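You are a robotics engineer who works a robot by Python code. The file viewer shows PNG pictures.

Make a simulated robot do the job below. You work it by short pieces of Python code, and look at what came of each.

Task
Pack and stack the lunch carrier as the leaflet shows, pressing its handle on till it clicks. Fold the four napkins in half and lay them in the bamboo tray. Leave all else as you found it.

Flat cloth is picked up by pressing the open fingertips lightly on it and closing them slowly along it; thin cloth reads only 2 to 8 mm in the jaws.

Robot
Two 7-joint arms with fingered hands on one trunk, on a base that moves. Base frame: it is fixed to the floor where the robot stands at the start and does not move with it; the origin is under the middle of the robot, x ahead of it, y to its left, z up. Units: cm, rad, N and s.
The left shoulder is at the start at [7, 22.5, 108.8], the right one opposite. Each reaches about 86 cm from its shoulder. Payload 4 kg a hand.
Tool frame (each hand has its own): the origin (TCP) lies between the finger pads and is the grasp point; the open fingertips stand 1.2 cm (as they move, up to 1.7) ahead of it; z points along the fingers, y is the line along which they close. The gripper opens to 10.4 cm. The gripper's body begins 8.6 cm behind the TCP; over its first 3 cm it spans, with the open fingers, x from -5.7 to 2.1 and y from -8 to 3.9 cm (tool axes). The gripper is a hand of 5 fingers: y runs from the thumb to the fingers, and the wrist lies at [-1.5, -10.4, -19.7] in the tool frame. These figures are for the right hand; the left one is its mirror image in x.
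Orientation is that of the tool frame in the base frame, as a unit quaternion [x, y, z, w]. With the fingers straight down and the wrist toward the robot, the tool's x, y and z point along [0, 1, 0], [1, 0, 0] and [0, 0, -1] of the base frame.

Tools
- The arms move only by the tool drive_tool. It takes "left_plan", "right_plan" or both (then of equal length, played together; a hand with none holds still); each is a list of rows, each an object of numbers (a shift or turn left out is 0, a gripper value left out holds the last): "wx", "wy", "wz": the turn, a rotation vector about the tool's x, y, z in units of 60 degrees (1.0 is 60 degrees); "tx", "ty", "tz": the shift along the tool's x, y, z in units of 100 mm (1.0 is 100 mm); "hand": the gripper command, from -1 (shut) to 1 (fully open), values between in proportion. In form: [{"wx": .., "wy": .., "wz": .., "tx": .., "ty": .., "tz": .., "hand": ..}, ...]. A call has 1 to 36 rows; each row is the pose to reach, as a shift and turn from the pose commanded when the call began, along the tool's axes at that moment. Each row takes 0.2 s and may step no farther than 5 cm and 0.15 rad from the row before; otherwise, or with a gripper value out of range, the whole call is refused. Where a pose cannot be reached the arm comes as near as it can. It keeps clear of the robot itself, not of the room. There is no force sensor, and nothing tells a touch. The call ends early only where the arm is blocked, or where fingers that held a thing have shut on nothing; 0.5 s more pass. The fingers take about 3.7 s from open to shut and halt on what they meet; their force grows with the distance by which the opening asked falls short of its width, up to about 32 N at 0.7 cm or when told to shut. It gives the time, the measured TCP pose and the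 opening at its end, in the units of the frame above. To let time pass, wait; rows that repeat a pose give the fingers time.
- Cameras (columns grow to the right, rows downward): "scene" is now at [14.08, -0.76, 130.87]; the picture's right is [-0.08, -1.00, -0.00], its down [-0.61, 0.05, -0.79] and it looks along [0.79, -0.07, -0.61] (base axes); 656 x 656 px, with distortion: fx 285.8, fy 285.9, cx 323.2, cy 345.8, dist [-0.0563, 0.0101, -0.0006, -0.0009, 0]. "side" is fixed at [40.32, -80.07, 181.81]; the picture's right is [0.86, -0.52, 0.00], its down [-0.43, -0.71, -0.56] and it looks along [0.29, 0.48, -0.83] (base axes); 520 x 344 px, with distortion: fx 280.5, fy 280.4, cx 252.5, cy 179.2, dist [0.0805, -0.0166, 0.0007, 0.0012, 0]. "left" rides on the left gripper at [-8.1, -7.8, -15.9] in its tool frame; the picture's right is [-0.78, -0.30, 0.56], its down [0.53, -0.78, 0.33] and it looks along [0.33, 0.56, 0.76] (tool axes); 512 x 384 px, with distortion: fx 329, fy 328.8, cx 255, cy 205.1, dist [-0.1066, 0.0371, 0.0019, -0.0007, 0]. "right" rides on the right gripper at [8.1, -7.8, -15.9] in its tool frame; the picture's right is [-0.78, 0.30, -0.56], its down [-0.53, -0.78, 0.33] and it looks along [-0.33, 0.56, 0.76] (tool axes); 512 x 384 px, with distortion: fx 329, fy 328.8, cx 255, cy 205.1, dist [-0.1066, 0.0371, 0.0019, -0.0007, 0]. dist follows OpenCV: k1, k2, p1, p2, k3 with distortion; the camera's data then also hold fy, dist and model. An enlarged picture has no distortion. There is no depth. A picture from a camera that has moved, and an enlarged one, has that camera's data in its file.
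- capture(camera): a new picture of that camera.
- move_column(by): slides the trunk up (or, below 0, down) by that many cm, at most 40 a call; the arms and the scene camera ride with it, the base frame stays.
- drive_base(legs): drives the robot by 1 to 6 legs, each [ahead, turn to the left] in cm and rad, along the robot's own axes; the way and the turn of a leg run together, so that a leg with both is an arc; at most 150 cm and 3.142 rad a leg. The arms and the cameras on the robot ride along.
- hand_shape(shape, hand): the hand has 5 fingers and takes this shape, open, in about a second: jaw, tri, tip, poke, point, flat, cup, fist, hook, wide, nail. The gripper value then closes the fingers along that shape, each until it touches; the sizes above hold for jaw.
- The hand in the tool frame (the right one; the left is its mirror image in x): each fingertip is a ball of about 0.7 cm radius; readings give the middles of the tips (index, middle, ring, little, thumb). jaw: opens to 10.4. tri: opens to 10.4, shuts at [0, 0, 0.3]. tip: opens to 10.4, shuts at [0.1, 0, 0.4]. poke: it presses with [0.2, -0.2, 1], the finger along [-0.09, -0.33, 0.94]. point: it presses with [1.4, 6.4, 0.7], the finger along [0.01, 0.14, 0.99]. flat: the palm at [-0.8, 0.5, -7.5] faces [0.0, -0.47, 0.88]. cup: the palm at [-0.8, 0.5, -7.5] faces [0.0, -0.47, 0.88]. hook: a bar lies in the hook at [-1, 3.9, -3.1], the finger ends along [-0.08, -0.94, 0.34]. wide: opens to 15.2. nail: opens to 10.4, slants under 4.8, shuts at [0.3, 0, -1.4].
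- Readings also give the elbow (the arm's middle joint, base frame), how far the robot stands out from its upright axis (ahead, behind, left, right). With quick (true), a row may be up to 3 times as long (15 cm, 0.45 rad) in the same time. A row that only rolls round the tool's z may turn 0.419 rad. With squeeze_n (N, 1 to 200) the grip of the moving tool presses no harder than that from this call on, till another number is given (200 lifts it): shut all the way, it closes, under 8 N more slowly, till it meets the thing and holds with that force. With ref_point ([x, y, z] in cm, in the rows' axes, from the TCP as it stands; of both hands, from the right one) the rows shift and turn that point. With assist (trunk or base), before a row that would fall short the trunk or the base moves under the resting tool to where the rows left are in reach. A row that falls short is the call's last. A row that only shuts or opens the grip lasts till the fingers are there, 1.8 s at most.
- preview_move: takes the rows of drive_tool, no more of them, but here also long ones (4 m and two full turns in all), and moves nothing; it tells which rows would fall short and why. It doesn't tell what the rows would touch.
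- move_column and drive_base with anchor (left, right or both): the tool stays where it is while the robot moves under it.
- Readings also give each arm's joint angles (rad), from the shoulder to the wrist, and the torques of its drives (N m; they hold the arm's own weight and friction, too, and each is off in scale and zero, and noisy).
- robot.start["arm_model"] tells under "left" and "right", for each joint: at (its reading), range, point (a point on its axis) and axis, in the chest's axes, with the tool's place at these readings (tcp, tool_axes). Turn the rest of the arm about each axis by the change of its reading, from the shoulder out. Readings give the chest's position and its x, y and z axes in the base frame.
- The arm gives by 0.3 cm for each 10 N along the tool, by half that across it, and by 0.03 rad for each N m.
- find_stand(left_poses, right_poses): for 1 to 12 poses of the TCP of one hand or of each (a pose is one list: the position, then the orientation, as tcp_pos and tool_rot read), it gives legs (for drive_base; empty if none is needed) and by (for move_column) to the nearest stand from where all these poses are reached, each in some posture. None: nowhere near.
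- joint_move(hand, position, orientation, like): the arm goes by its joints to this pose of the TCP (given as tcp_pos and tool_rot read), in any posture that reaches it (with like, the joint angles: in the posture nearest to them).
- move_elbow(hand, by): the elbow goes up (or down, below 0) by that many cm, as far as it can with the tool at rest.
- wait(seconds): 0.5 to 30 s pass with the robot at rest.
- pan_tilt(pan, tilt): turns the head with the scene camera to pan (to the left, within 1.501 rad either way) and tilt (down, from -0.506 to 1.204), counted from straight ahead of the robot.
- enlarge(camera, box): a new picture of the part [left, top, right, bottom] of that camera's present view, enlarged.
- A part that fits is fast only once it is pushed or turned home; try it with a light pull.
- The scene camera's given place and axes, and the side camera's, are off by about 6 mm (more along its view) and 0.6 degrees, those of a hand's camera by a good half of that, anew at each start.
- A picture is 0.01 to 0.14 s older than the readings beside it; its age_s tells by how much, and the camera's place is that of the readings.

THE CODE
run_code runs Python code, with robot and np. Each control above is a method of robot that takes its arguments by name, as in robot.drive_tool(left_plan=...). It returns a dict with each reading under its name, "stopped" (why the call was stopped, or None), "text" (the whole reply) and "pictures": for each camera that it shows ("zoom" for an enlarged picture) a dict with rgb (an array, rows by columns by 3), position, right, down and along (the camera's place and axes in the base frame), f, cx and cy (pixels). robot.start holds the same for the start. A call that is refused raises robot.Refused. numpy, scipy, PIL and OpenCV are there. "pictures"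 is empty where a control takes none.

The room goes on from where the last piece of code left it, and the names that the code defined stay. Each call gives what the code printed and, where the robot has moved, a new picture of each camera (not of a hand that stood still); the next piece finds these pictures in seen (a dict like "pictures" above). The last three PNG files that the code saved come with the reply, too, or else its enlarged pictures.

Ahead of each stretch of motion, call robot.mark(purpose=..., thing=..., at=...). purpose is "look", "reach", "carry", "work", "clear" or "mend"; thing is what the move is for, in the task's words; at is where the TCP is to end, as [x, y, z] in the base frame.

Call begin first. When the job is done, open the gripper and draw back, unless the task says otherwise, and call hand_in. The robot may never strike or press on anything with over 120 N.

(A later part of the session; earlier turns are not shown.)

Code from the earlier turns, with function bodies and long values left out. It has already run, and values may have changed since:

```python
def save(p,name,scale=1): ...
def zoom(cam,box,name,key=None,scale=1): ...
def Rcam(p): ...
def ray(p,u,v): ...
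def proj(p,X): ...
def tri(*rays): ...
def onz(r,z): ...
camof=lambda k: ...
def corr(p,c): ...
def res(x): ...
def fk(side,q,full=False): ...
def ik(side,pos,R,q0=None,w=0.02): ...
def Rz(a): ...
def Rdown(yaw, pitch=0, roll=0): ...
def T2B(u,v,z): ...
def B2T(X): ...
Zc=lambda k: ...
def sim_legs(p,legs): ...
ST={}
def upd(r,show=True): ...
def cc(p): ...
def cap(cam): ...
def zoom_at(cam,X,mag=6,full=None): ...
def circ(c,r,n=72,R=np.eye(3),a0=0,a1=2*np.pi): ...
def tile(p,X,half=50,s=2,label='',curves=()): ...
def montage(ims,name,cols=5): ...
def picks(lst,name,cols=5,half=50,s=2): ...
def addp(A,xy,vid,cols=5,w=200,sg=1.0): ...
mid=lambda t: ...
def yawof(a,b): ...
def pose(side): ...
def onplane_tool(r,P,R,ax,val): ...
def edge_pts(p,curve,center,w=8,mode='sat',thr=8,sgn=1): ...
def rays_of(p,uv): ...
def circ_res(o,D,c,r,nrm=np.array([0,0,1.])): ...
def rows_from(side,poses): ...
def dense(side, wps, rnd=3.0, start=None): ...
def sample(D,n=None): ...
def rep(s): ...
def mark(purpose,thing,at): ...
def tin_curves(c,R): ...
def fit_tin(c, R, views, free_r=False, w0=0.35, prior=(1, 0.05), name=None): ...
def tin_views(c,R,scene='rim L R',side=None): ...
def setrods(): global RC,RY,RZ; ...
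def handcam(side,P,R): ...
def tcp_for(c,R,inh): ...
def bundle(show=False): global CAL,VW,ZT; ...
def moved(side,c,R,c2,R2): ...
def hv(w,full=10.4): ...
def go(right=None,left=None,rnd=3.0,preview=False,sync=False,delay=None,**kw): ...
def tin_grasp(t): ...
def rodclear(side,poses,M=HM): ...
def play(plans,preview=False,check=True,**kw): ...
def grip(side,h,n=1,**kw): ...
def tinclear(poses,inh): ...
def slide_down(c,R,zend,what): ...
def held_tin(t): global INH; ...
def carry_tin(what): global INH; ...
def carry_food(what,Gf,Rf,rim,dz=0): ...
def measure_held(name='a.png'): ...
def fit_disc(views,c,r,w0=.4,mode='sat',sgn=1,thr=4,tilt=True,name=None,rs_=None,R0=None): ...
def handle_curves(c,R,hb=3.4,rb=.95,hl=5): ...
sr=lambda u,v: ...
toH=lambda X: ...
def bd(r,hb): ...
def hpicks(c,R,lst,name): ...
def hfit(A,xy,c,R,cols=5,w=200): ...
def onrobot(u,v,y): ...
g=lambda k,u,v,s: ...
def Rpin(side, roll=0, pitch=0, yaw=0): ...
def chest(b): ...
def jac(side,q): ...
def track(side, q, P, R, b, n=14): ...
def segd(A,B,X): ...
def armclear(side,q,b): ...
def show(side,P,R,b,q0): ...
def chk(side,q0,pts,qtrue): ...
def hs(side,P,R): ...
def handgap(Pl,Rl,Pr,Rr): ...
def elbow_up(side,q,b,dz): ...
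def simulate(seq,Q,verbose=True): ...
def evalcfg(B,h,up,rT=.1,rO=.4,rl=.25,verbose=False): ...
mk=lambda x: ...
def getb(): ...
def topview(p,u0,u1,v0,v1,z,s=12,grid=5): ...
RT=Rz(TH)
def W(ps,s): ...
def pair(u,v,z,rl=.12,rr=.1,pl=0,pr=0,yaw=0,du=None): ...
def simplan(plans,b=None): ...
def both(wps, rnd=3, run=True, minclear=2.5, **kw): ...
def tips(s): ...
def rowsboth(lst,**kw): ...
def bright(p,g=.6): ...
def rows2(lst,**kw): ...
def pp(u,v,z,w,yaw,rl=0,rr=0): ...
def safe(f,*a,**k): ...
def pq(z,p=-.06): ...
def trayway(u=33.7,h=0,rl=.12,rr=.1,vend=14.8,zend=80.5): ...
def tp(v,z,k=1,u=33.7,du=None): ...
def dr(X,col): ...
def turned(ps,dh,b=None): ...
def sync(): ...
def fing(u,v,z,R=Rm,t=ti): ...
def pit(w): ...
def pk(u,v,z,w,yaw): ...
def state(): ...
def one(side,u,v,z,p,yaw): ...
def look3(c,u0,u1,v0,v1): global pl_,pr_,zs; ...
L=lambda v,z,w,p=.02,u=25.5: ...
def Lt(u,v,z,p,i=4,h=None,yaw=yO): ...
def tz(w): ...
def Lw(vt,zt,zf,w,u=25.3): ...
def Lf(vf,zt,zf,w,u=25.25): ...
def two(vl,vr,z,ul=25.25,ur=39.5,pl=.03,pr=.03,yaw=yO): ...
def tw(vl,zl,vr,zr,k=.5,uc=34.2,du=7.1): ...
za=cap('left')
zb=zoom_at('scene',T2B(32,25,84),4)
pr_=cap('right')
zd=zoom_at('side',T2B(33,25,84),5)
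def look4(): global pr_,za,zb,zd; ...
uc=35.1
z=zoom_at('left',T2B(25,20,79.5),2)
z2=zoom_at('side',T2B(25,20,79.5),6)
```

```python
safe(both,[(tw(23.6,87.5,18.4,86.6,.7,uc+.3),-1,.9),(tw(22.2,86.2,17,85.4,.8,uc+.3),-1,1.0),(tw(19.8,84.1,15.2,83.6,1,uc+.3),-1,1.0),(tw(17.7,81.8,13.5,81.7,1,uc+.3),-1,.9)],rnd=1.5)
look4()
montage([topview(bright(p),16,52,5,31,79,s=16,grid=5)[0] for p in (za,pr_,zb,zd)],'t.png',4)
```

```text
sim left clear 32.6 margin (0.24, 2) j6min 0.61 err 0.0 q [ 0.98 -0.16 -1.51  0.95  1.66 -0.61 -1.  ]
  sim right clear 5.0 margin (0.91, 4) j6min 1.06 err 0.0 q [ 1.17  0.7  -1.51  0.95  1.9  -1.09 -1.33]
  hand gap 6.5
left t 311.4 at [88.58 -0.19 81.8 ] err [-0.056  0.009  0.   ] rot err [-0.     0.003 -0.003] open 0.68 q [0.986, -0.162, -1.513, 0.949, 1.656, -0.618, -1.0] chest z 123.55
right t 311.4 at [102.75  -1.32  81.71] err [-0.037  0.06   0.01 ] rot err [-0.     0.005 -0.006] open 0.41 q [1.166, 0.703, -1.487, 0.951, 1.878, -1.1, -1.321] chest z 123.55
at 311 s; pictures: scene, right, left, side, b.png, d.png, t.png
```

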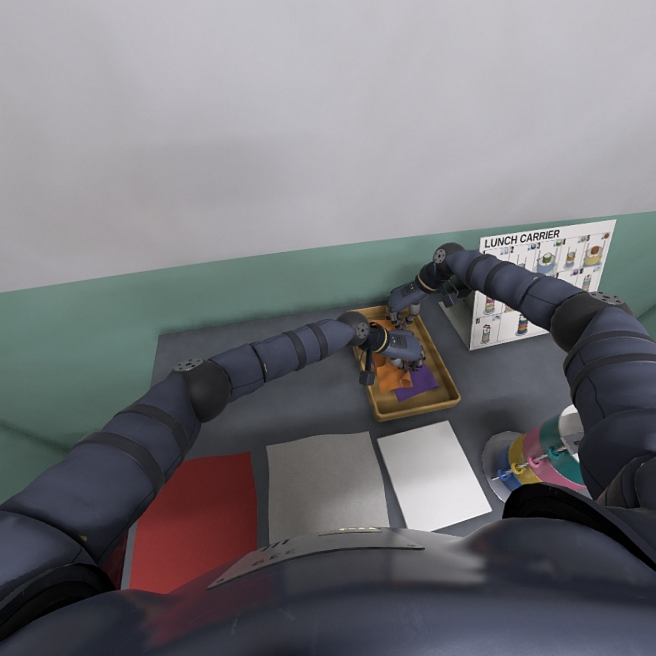

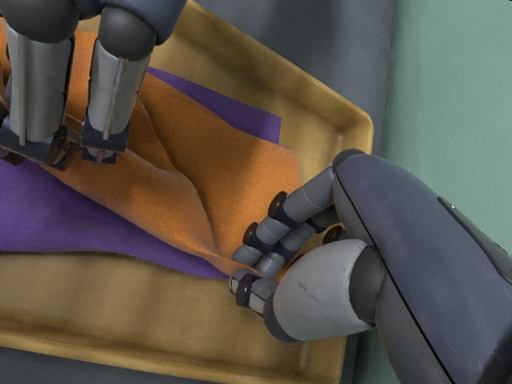

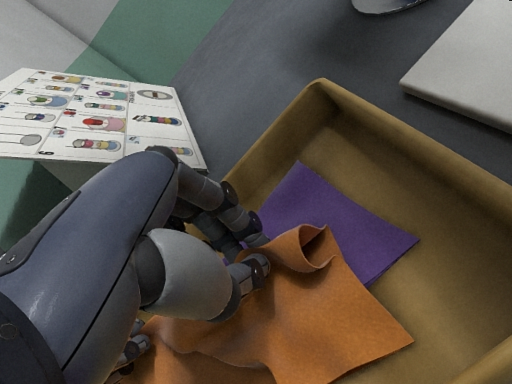

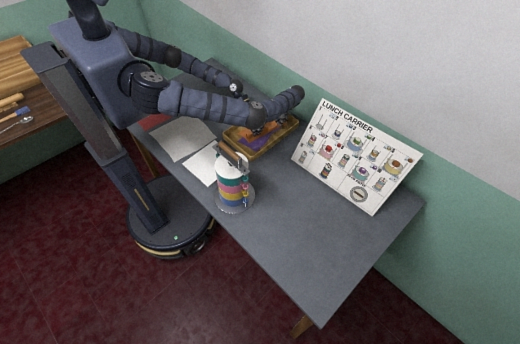

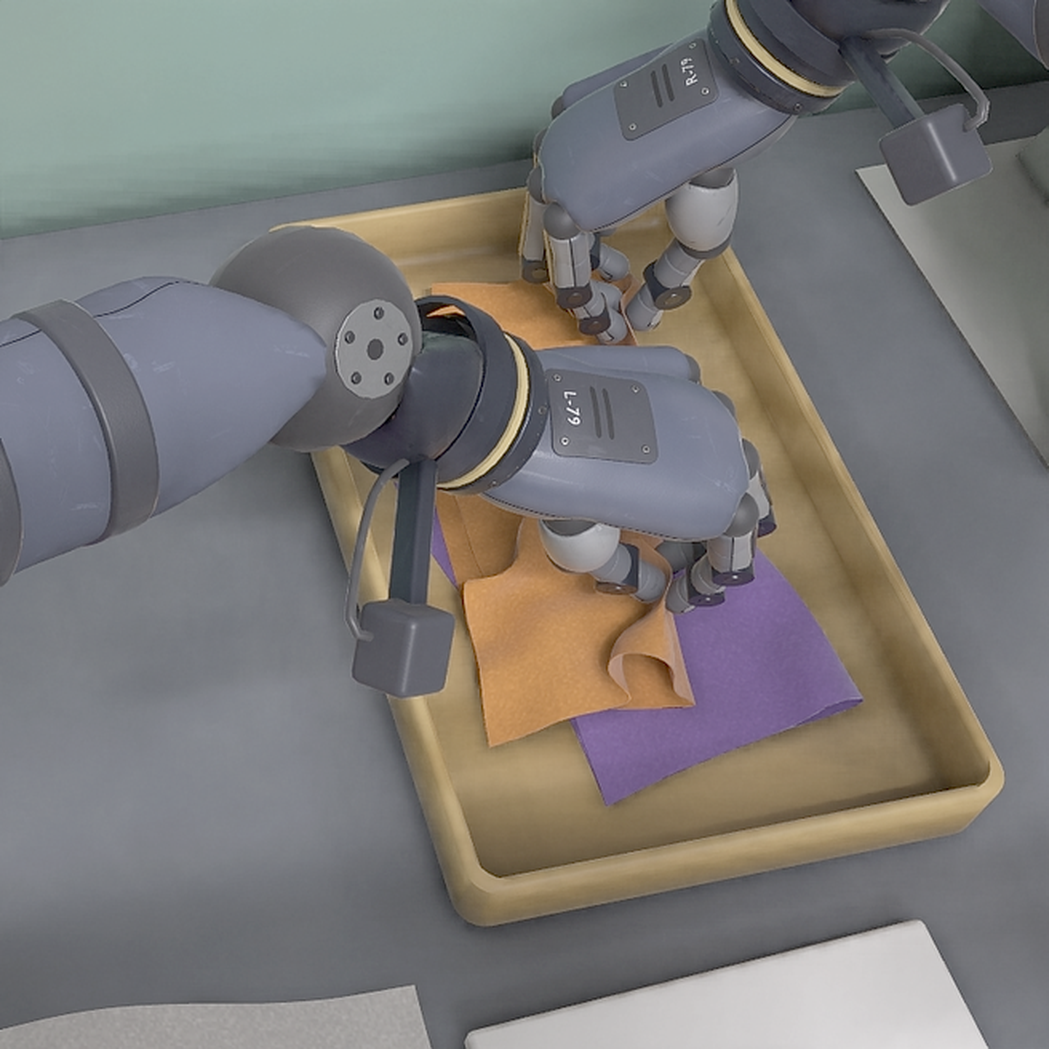

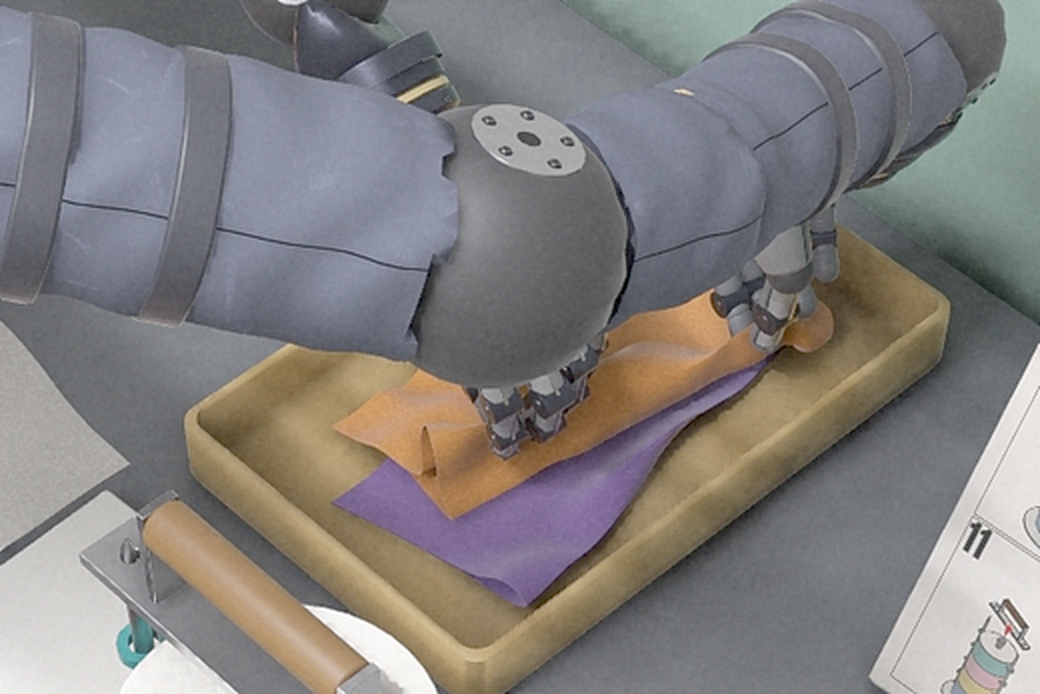

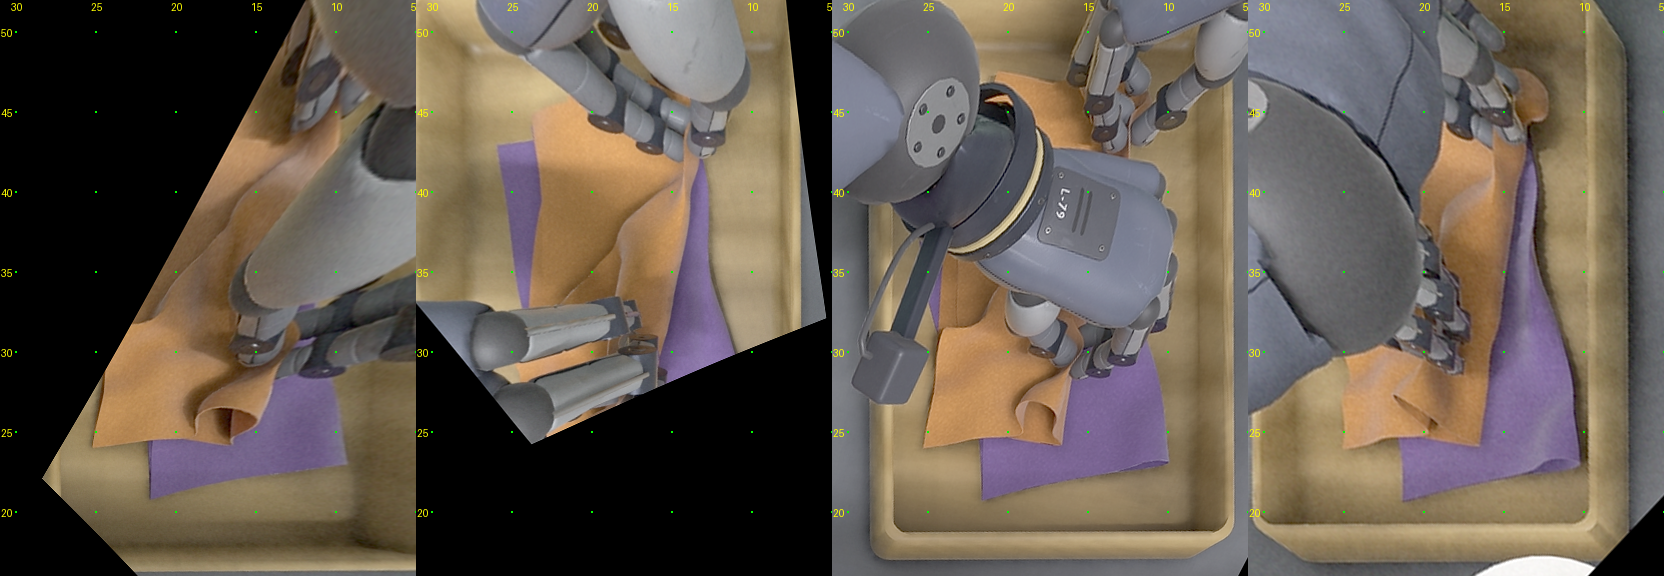

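```python
save(bright(zoom_at('right',T2B(42,22,79.5),2.5)),'a.png',2)
save(bright(zoom_at('scene',T2B(46,19,79.5),6)),'b.png',1.6)
save(bright(zoom_at('side',T2B(44,17,79.5),6)),'c.png',2)
```

```text
at 311 s; pictures: a.png, b.png, c.png
```

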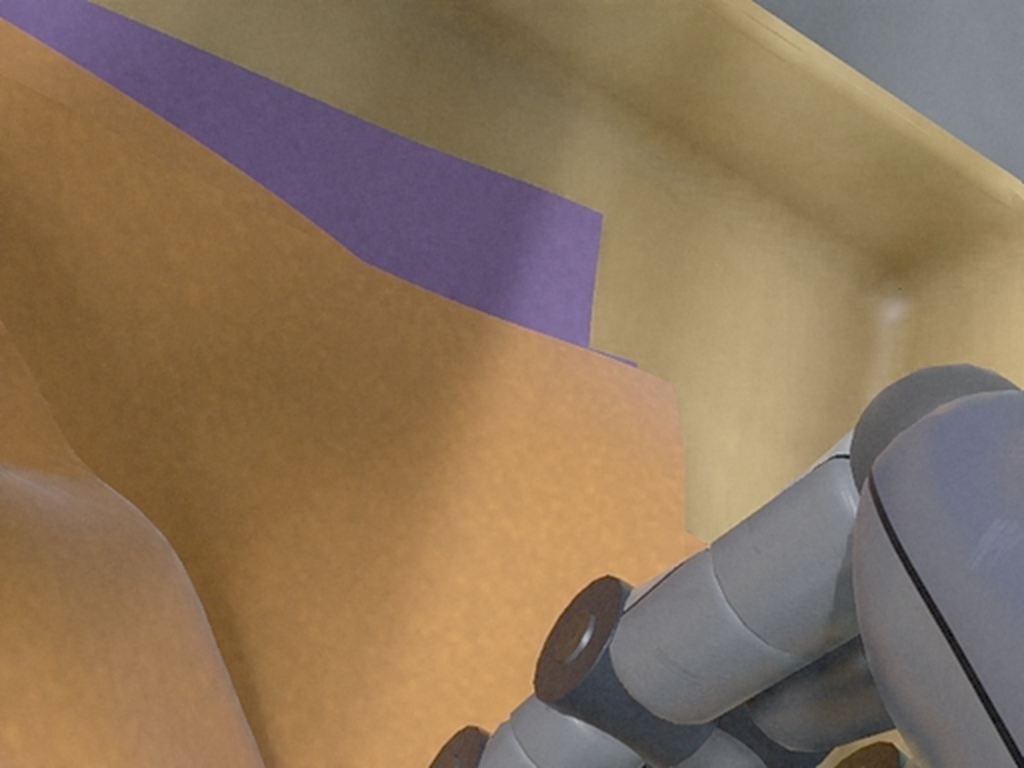

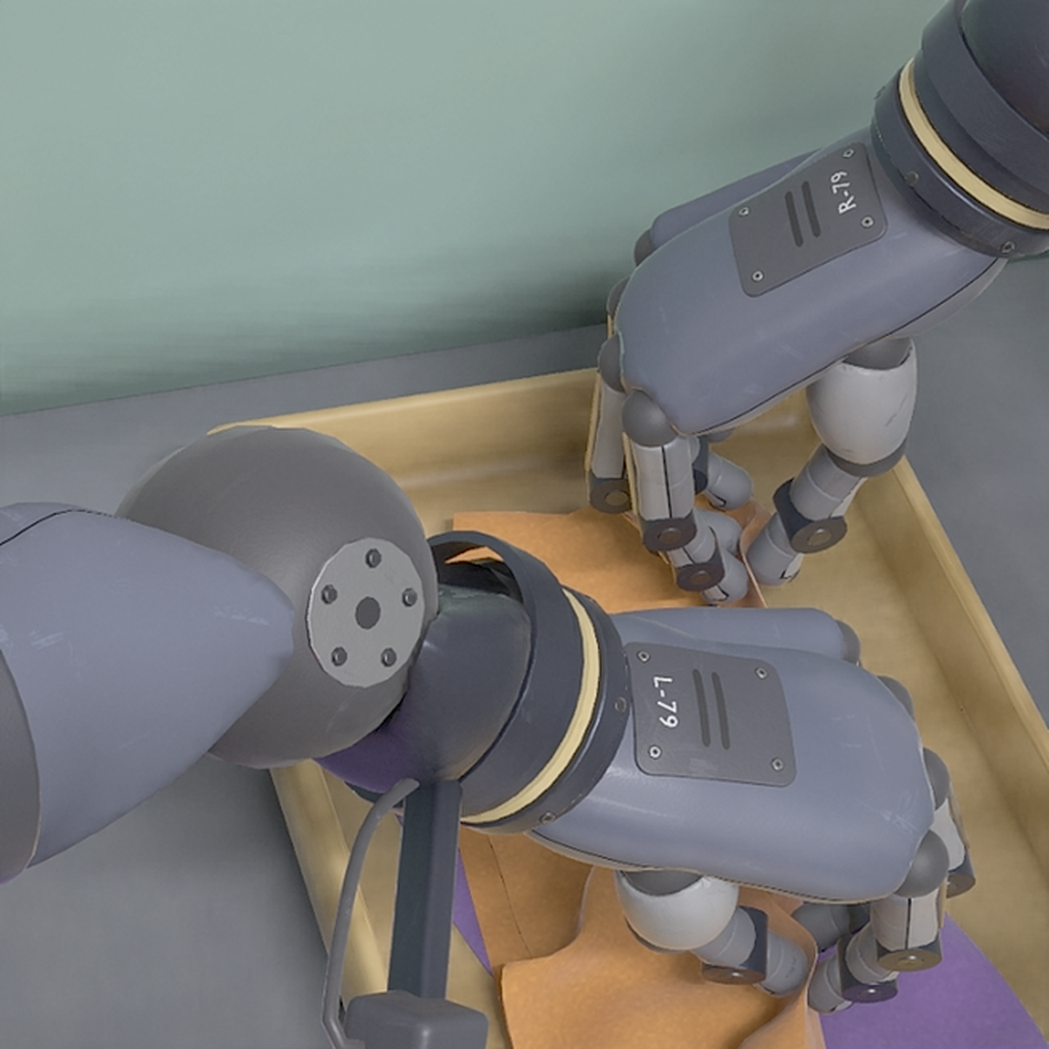

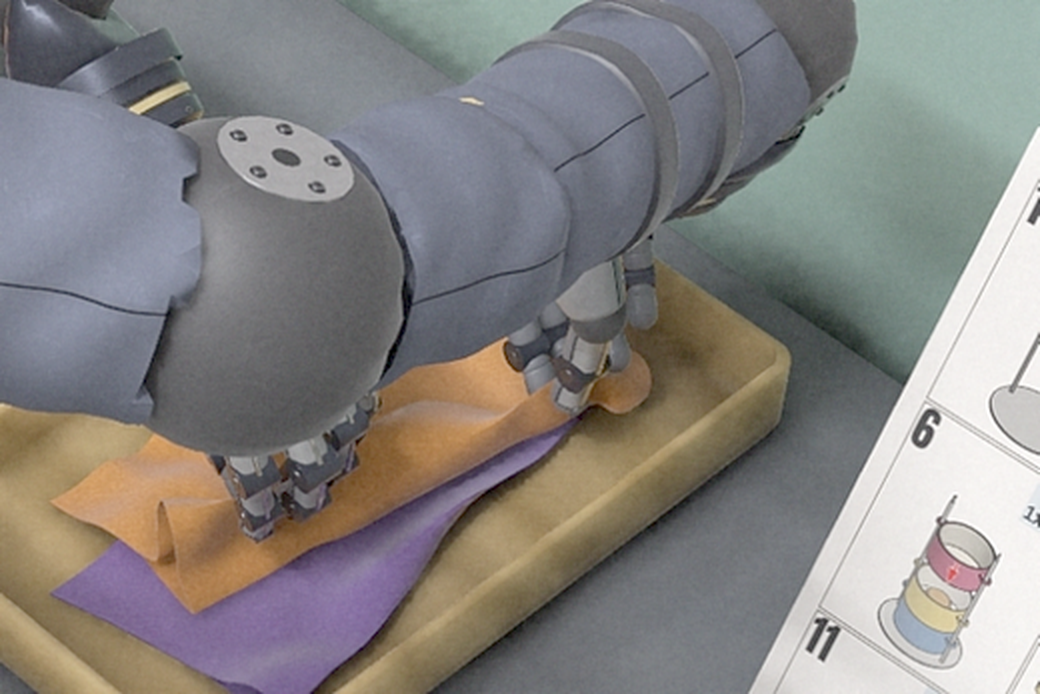

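```python
uc2=uc+.3
def tq(vl,zl,vr,zr):
    ps=tw(17.7,81.8,13.5,81.7,1,uc2)
    return {'left':(np.array([ps['left'][0][0],vl,zl]),ps['left'][1]),'right':(np.array([ps['right'][0][0],vr,zr]),ps['right'][1])}
mark('clear','orange napkin: let go in the tray',W(tq(17,89,15,89),'left')[0])
h=hv(1.7)
seq=[(tq(17.4,81.3,13.3,81.2),-1),(tq(17.1,80.9,13.1,80.8),h),(tq(16.9,80.85,13.0,80.75),h),(tq(16.5,80.8,12.8,80.7),h),(tq(15.9,80.8,12.5,80.7),h),(tq(15.2,80.8,12.1,80.75),h),(tq(14.6,80.9,11.8,81),h),(tq(14.2,81.5,11.6,81.8),h),(tq(14.1,83,11.7,83.3),h),(tq(14.4,85,12.4,85.2),hv(2.4)),(tq(15.2,87.2,13.8,87.3),hv(3)),(tq(16.5,89,15.5,89),hv(3.6)),(tq(18,90,17,90),hv(4))]
simplan({s:[(*W(ps,s),h_) for ps,h_ in seq] for s in('left','right')})
safe(rows2,seq)
look4()
montage([topview(bright(p),16,52,5,31,79,s=16,grid=5)[0] for p in (za,pr_,zb,zd)],'t.png',4)
```

```text
sim left clear 29.3 margin (0.09, 2) j6min 0.61 err 0.0 q [ 1.15 -0.09 -1.53  1.17  1.6  -0.65 -0.73]
  sim right clear 4.1 margin (0.84, 6) j6min 1.09 err 0.0 q [ 1.3   0.76 -1.5   1.17  1.84 -1.17 -1.11]
  hand gap 5.9
left t 314.5 at [88.49  0.16 90.03] err [-0.082  0.066  0.03 ] rot err [-0.002 -0.001 -0.   ] open 3.86 q [1.187, -0.087, -1.588, 1.18, 1.651, -0.611, -0.723] chest z 123.52
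right t 314.5 at [101.91   2.16  90.02] err [-0.123  0.122  0.02 ] rot err [-0.002  0.005 -0.006] open 4.02 q [1.307, 0.763, -1.499, 1.18, 1.836, -1.171, -1.093] chest z 123.52
at 314 s; pictures: scene, right, left, side, b.png, d.png, t.png
```

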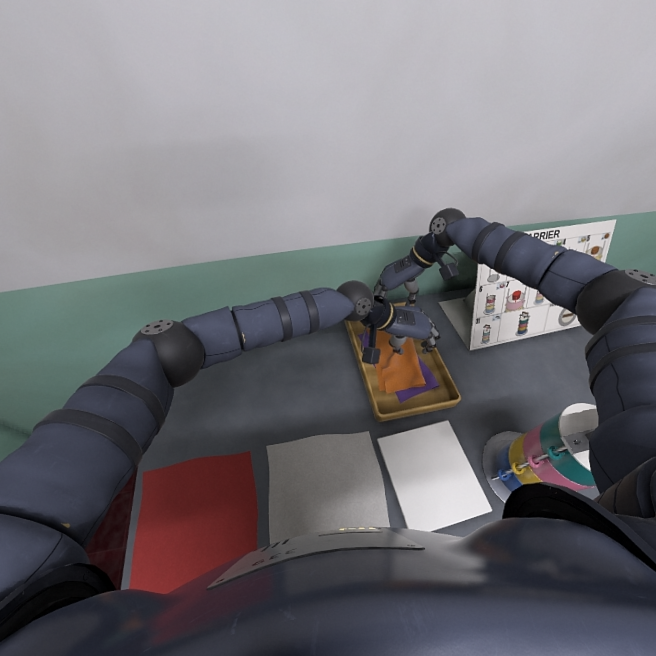

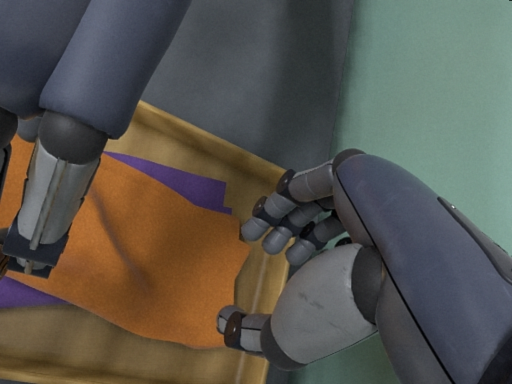

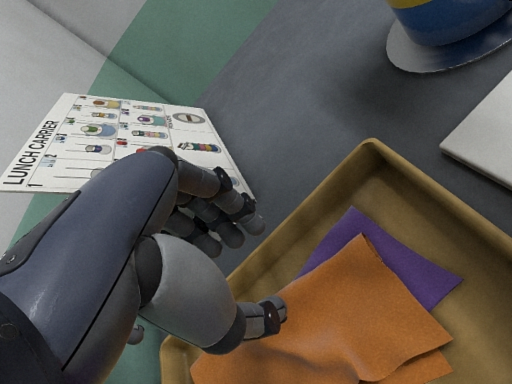

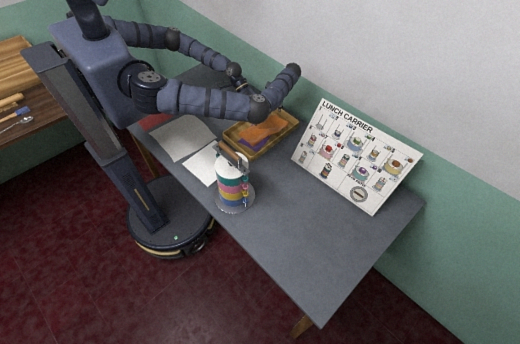

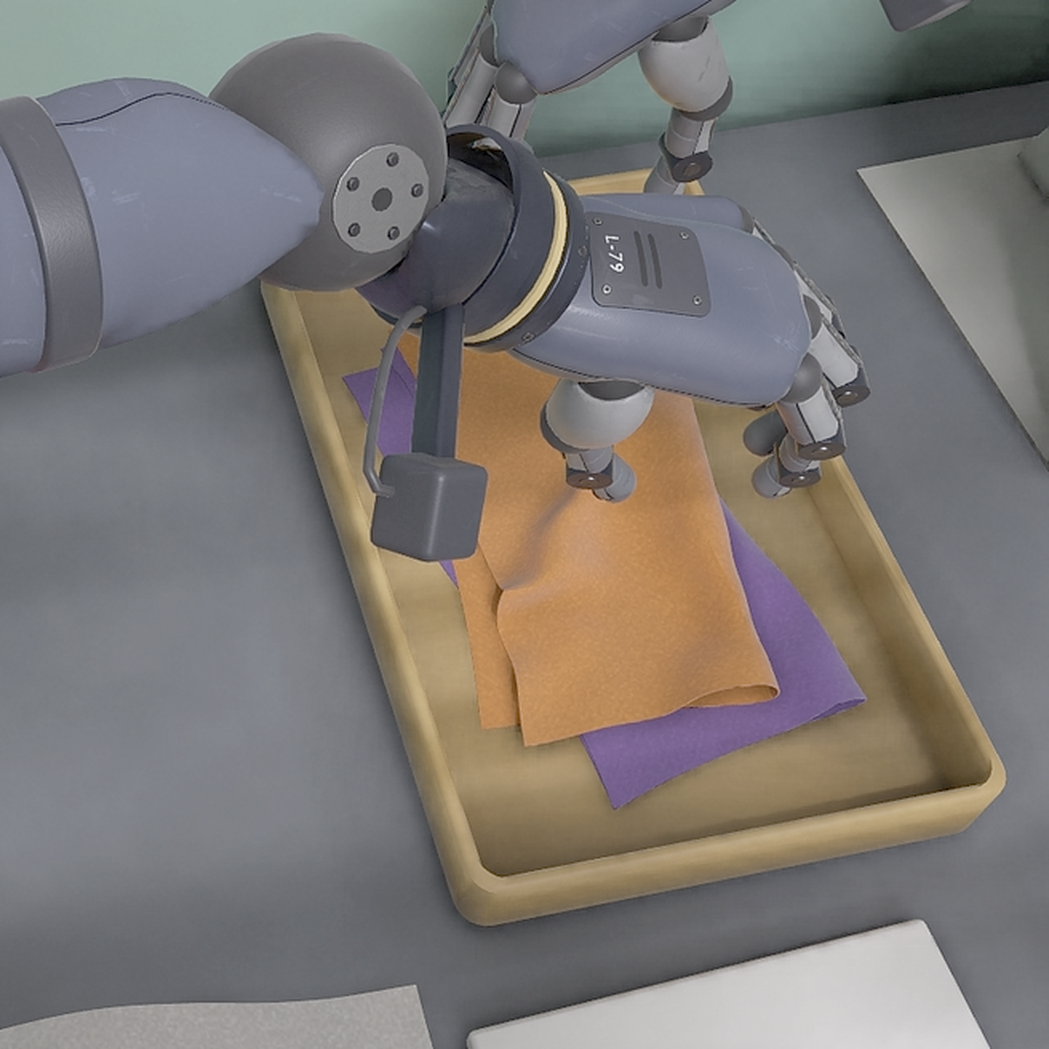

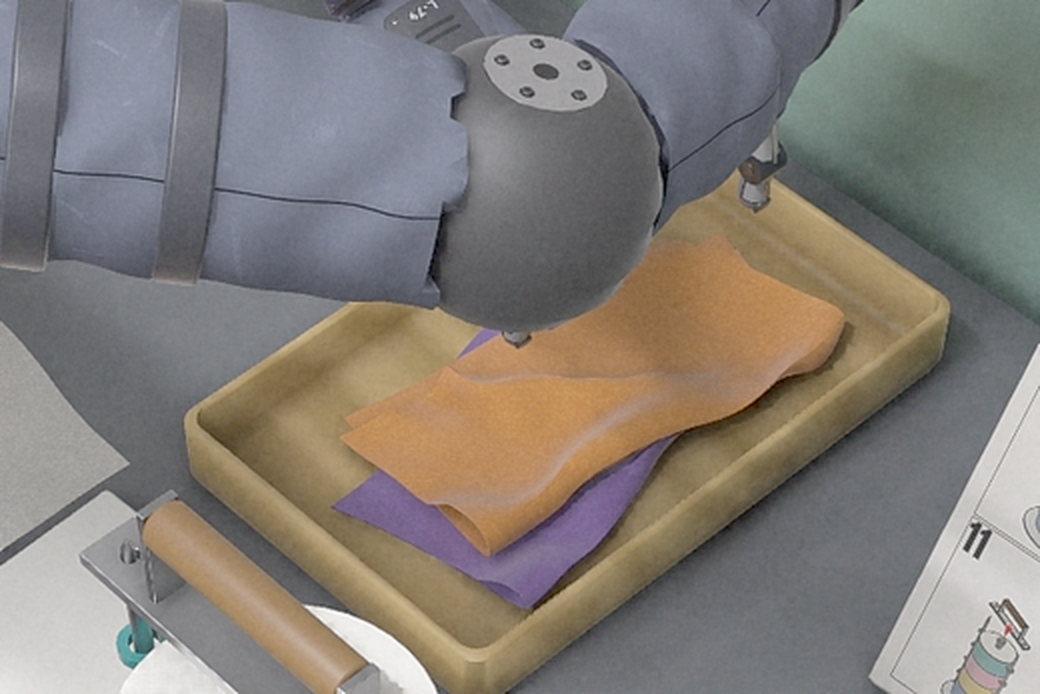

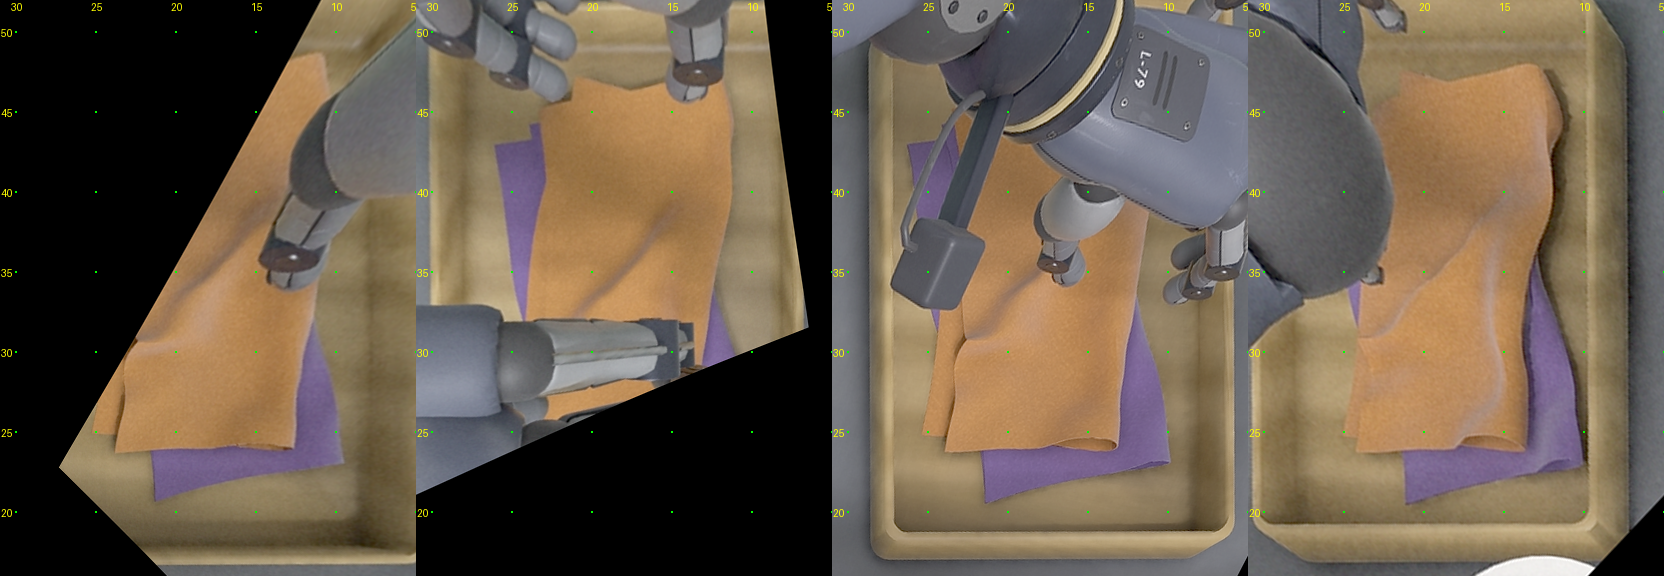

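```python
a=zoom_at('right',T2B(44,21,79),3.5);save(bright(a),'a.png',2)
c=zoom_at('side',T2B(44,19,79.5),6);save(bright(c),'c.png',2)
montage([topview(bright(p,.8),38,50,9,28,79,s=36,grid=1)[0] for p in (a,c)],'t.png',4)
```

```text
at 314 s; pictures: a.png, c.png, t.png
```

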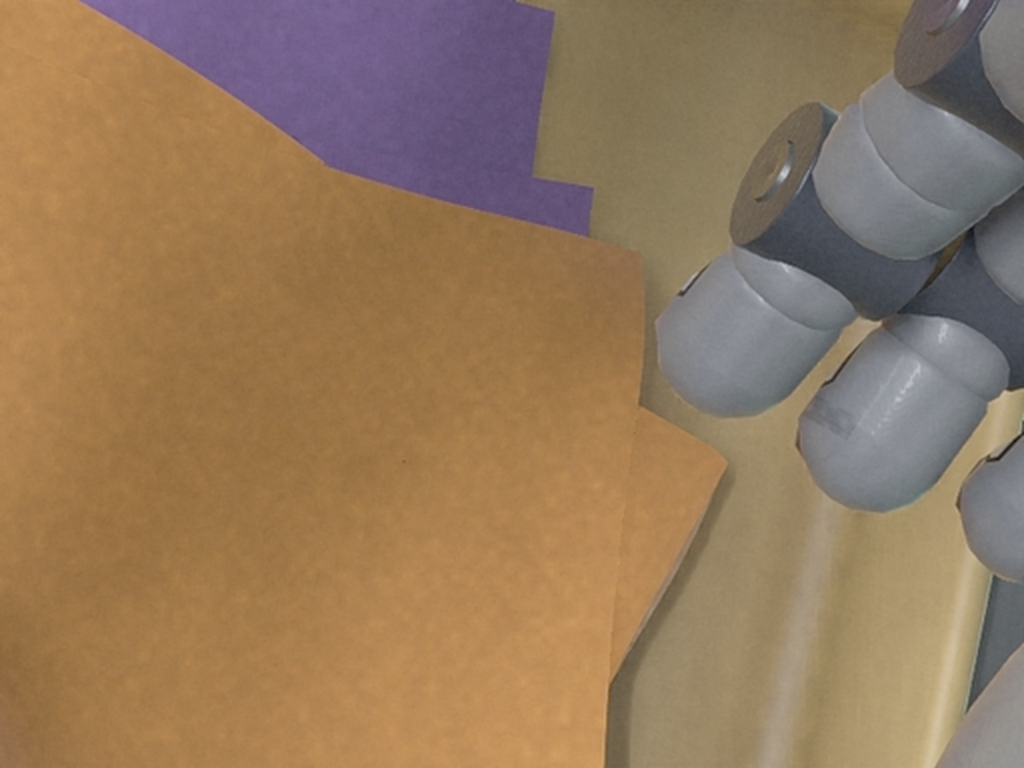

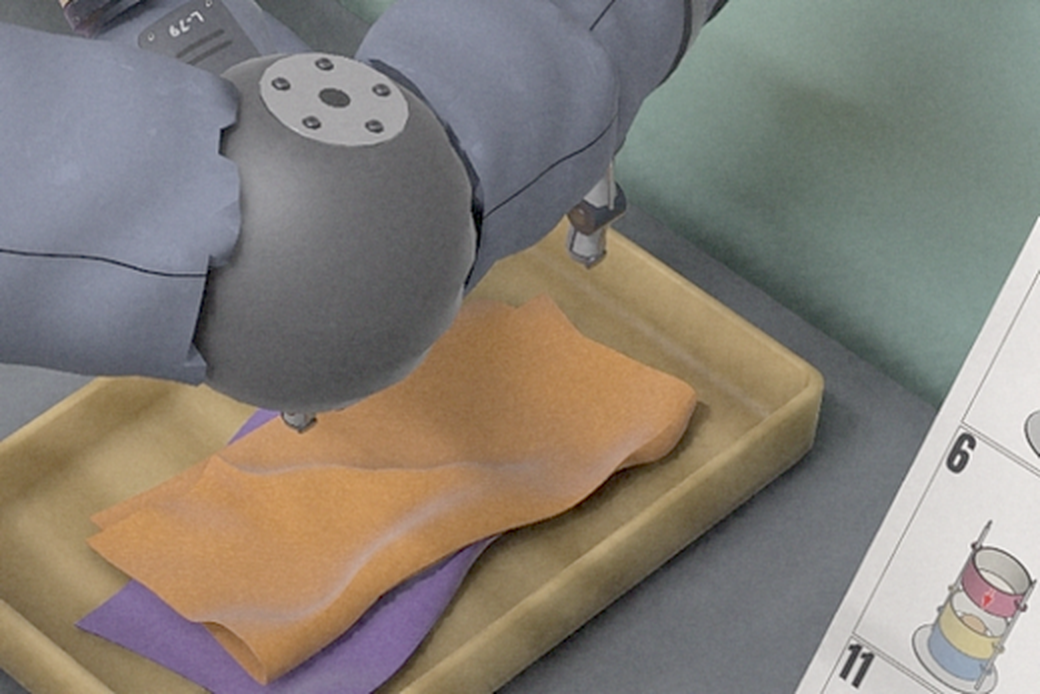

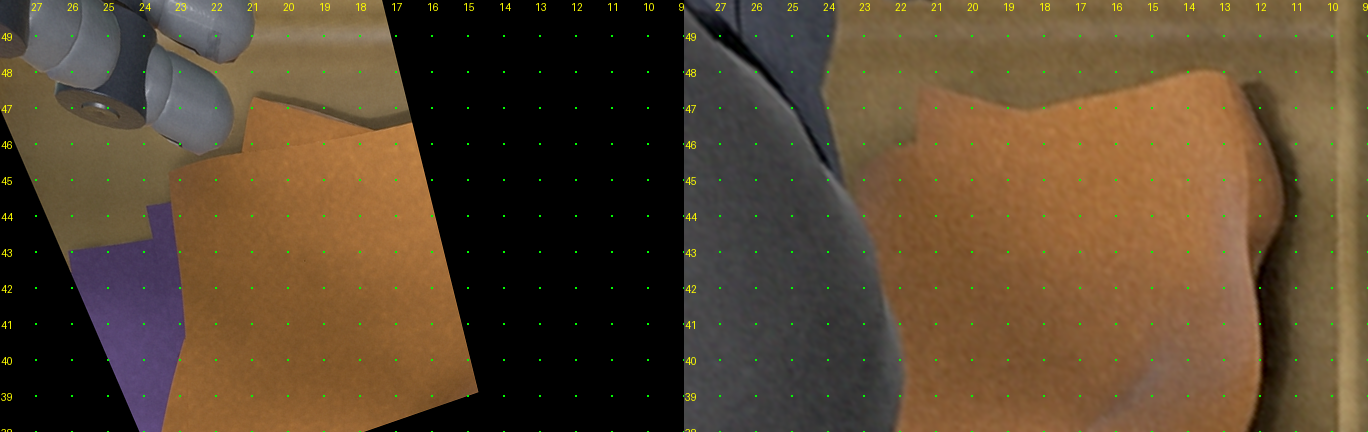

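```python
Rm=Rpin('right',.58,-.3,0);ti=np.array(ST['right_fingertips'][0])
def fing(u,v,z,R=None): R=Rm if R is None else R;return (T2B(*(np.array([u,v,z])-R@ti)),RT@R)
P_,R_=fing(45.9,20.9,79.4);print(B2T(P_+np.array(ST['right_fingertips'])@R_.T).round(2),B2T(P_+R_@np.array([8.1,-7.8,-15.9])).round(1))
pL=sample(dense('left',[(T2B(24,36,93),RT@Rpin('left',0,.1,-.1),hv(5.4),4)],4))
pR=sample(dense('right',[(*fing(43.5,21,88.5,Rpin('right',.15,-.22,-.15)),None,1.2),(*fing(44.6,22.8,84),None,3),(*fing(44.85,22.85,80.9),None,1.5)],3))
plm={'left':pL,'right':pR};print(len(pL),len(pR));simplan(plm);play(dict(plm),preview=True)
Q0={s:np.array(ST[s+'_joint angles']) for s in('left','right')};b0=getb();b1=(*b0[:3],138)
def pw(u,v,z,yaw=0,dl=0,dr=0,p=.02):
    c=np.array([u,v,z],float)
    return {'left':(c+Rz(yaw)@np.array([-8.2,dl,0]),Rpin('left',0,p,yaw)),'right':(c+Rz(yaw)@np.array([7.6,dr,0]),Rpin('right',0,p,yaw))}
Q=simulate([('up',b0,pw(33,38,90)),('col',b1,pw(33,38,104.5)),('mid',b1,pw(18,42,95)),('W up',b1,pw(4.3,43.3,85,-.06)),('W',b1,pw(4.3,43.3,79,-.06)),('lift',b1,pw(4.3,43.3,92,-.06)),('fwd',b1,pw(33.5,38,105)),('col',b0,pw(33.5,38,90.5))],Q0)
Q=simulate([('col',b1,pw(33,38,104.5)),('mid',b1,pw(18,55,95)),('R up',b1,pw(4.3,70,85,0)),('R',b1,pw(4.3,70,79,0)),('lift',b1,pw(4.3,70,92,0)),('fwd',b1,pw(33.5,38,105))],Q)
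```

```text
[[45.9  20.9  79.4 ]
 [47.34 21.05 80.33]
 [48.46 21.57 81.45]
 [49.14 22.24 83.25]
 [46.45 15.74 81.37]] [30.7 13.6 91.6]
8 13
  sim left clear 34.0 margin (0.33, 2) j6min 0.61 err 0.0 q [ 1.36  0.41 -1.69  1.82  1.52 -0.69 -0.29]
  sim right clear 3.5 margin (0.85, 6) j6min 0.6 err 0.0 q [ 1.14  0.8  -1.58  1.42  1.4  -0.6  -1.27]
  hand gap 5.8
13 rows; every row is in reach
left fingertips at the last pose, as now bent (base frame): [[79.9, 13.9, 92.9], [81.6, 14.1, 92.9], [83.2, 14.4, 93.3], [84.7, 14.3, 94.5], [79.8, 19.4, 92.4]]
right fingertips at the last pose, as now bent (base frame): [[103.4, 8.3, 81.0], [104.7, 8.9, 81.9], [105.7, 9.6, 83.0], [106.2, 10.3, 84.7], [104.9, 3.4, 83.0]]
up        | l e0.0 mg0.39(j2) j4 1.83 cl35 el[ 22.  79. 117.] | r e0.0 mg0.85(j6) j4 1.25 cl7 el[ 18.   8. 114.] gap7.2
col       | l e0.0 mg0.69(j4) j4 1.83 cl47 el[ 22.  79. 131.] | r e0.0 mg0.89(j2) j4 1.25 cl20 el[ 18.   8. 129.] gap7.2
mid       | l e0.0 mg0.38(j4) j4 2.13 cl42 el[ 16.  83. 122.] | r e0.0 mg0.79(j4) j4 1.72 cl15 el[ 14.   5. 124.] gap7.2
W up      | l e0.0 mg0.37(j4) j4 2.04 cl41 el[  7.  83. 113.] | r e0.0 mg0.65(j4) j4 1.86 cl5 el[  7.   4. 117.] gap7.2
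W         | l e0.0 mg0.50(j4) j4 1.82 cl41 el[  6.  82. 111.] | r e0.0 mg0.68(j4) j4 1.65 cl4 el[  7.   6. 115.] gap7.2
lift      | l e0.0 mg0.24(j4) j4 2.27 cl41 el[  9.  84. 114.] | r e0.0 mg0.44(j4) j4 2.07 cl4 el[  8.   2. 120.] gap7.2
fwd       | l e0.0 mg0.24(j4) j4 1.82 cl41 el[ 22.  79. 131.] | r e0.0 mg0.49(j4) j4 1.23 cl11 el[ 18.   9. 129.] gap7.2
col       | l e0.0 mg0.70(j4) j4 1.82 cl43 el[ 22.  79. 117.] | r e0.0 mg0.88(j2) j4 1.23 cl9 el[ 18.   9. 115.] gap7.2
col       | l e0.0 mg0.69(j4) j4 1.83 cl47 el[ 22.  79. 131.] | r e0.0 mg0.89(j2) j4 1.25 cl20 el[ 18.   8. 129.] gap7.2
mid       | l e0.0 mg0.25(j4) j4 2.26 cl47 el[  9.  94. 127.] | r e0.0 mg0.66(j2) j4 1.54 cl19 el[ 19.  16. 124.] gap7.2
R up      | l e0.0 mg0.24(j4) j4 2.06 cl56 el[ -3. 100. 129.] | r e0.0 mg0.23(j2) j4 1.24 cl20 el[ 13.  30. 115.] gap7.2
R         | l e0.0 mg0.48(j4) j4 1.84 cl63 el[ -3.  98. 124.] | r e0.0 mg0.16(j2) j4 0.98 cl21 el[ 11.  32. 114.] gap7.2
lift      | l e0.0 mg0.03(j3) j4 2.30 cl63 el[ -5. 101. 135.] | r e0.0 mg0.18(j2) j4 1.46 cl21 el[ 15.  29. 118.] gap7.2
fwd       | l e0.0 mg0.04(j3) j4 1.82 cl47 el[ 23.  69. 148.] | r e0.0 mg0.39(j2) j4 1.23 cl20 el[ 18.   9. 130.] gap7.2
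at 314 s; pictures: scene, side
```

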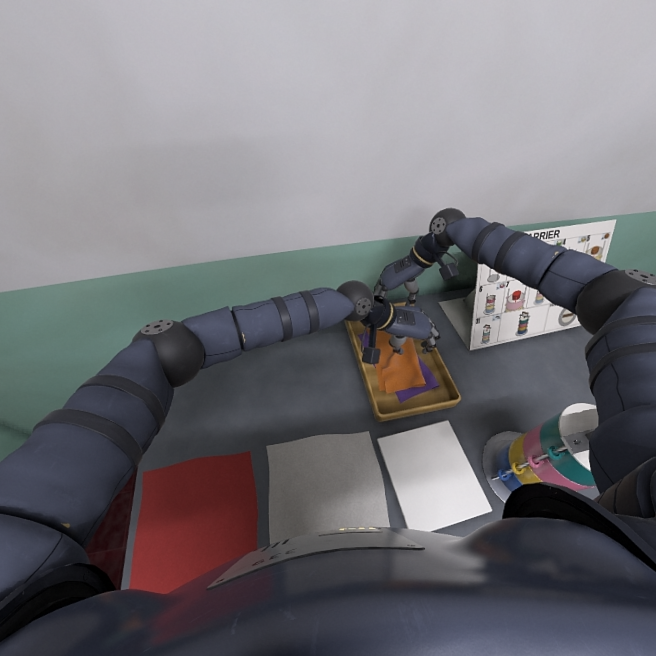

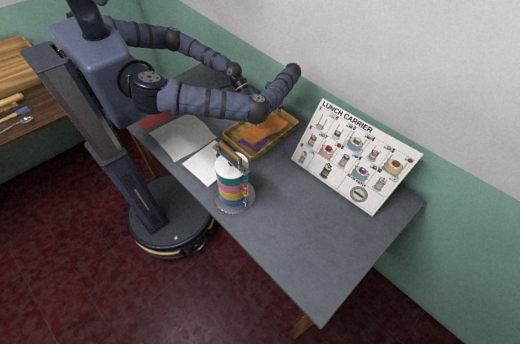

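```python
mark('mend','orange napkin: nudge the upper far corner onto the lower one',fing(44.85,22.85,80.9)[0])
safe(play,plm)
print(tips('right').round(2))
a=zoom_at('right',T2B(45,22,79),3.5);zb=zoom_at('scene',T2B(34,19,79),5)
save(bright(zb),'b.png',1.6)
montage([topview(bright(p,.8),38,50,14,28,78.8,s=40,grid=1)[0] for p in (a,zb)],'t.png',4)
```

```text
left t 317.4 at [80.19 16.67 93.02] err [ 0.003 -0.008  0.02 ] rot err [-0.002 -0.002  0.001] open 5.24 q [1.347, 0.412, -1.686, 1.829, 1.511, -0.696, -0.288] chest z 123.57
right t 317.4 at [104.13   6.07  82.38] err [-0.058  0.064  0.025] rot err [ 0.001 -0.001  0.002] open 4.05 q [1.143, 0.801, -1.588, 1.421, 1.4, -0.593, -1.271] chest z 123.57
[[44.8  22.93 80.93]
 [46.25 23.08 81.86]
 [47.36 23.6  82.98]
 [48.01 24.33 84.69]
 [45.36 17.77 82.9 ]]
at 317 s; pictures: scene, right, left, side, b.png, t.png
```

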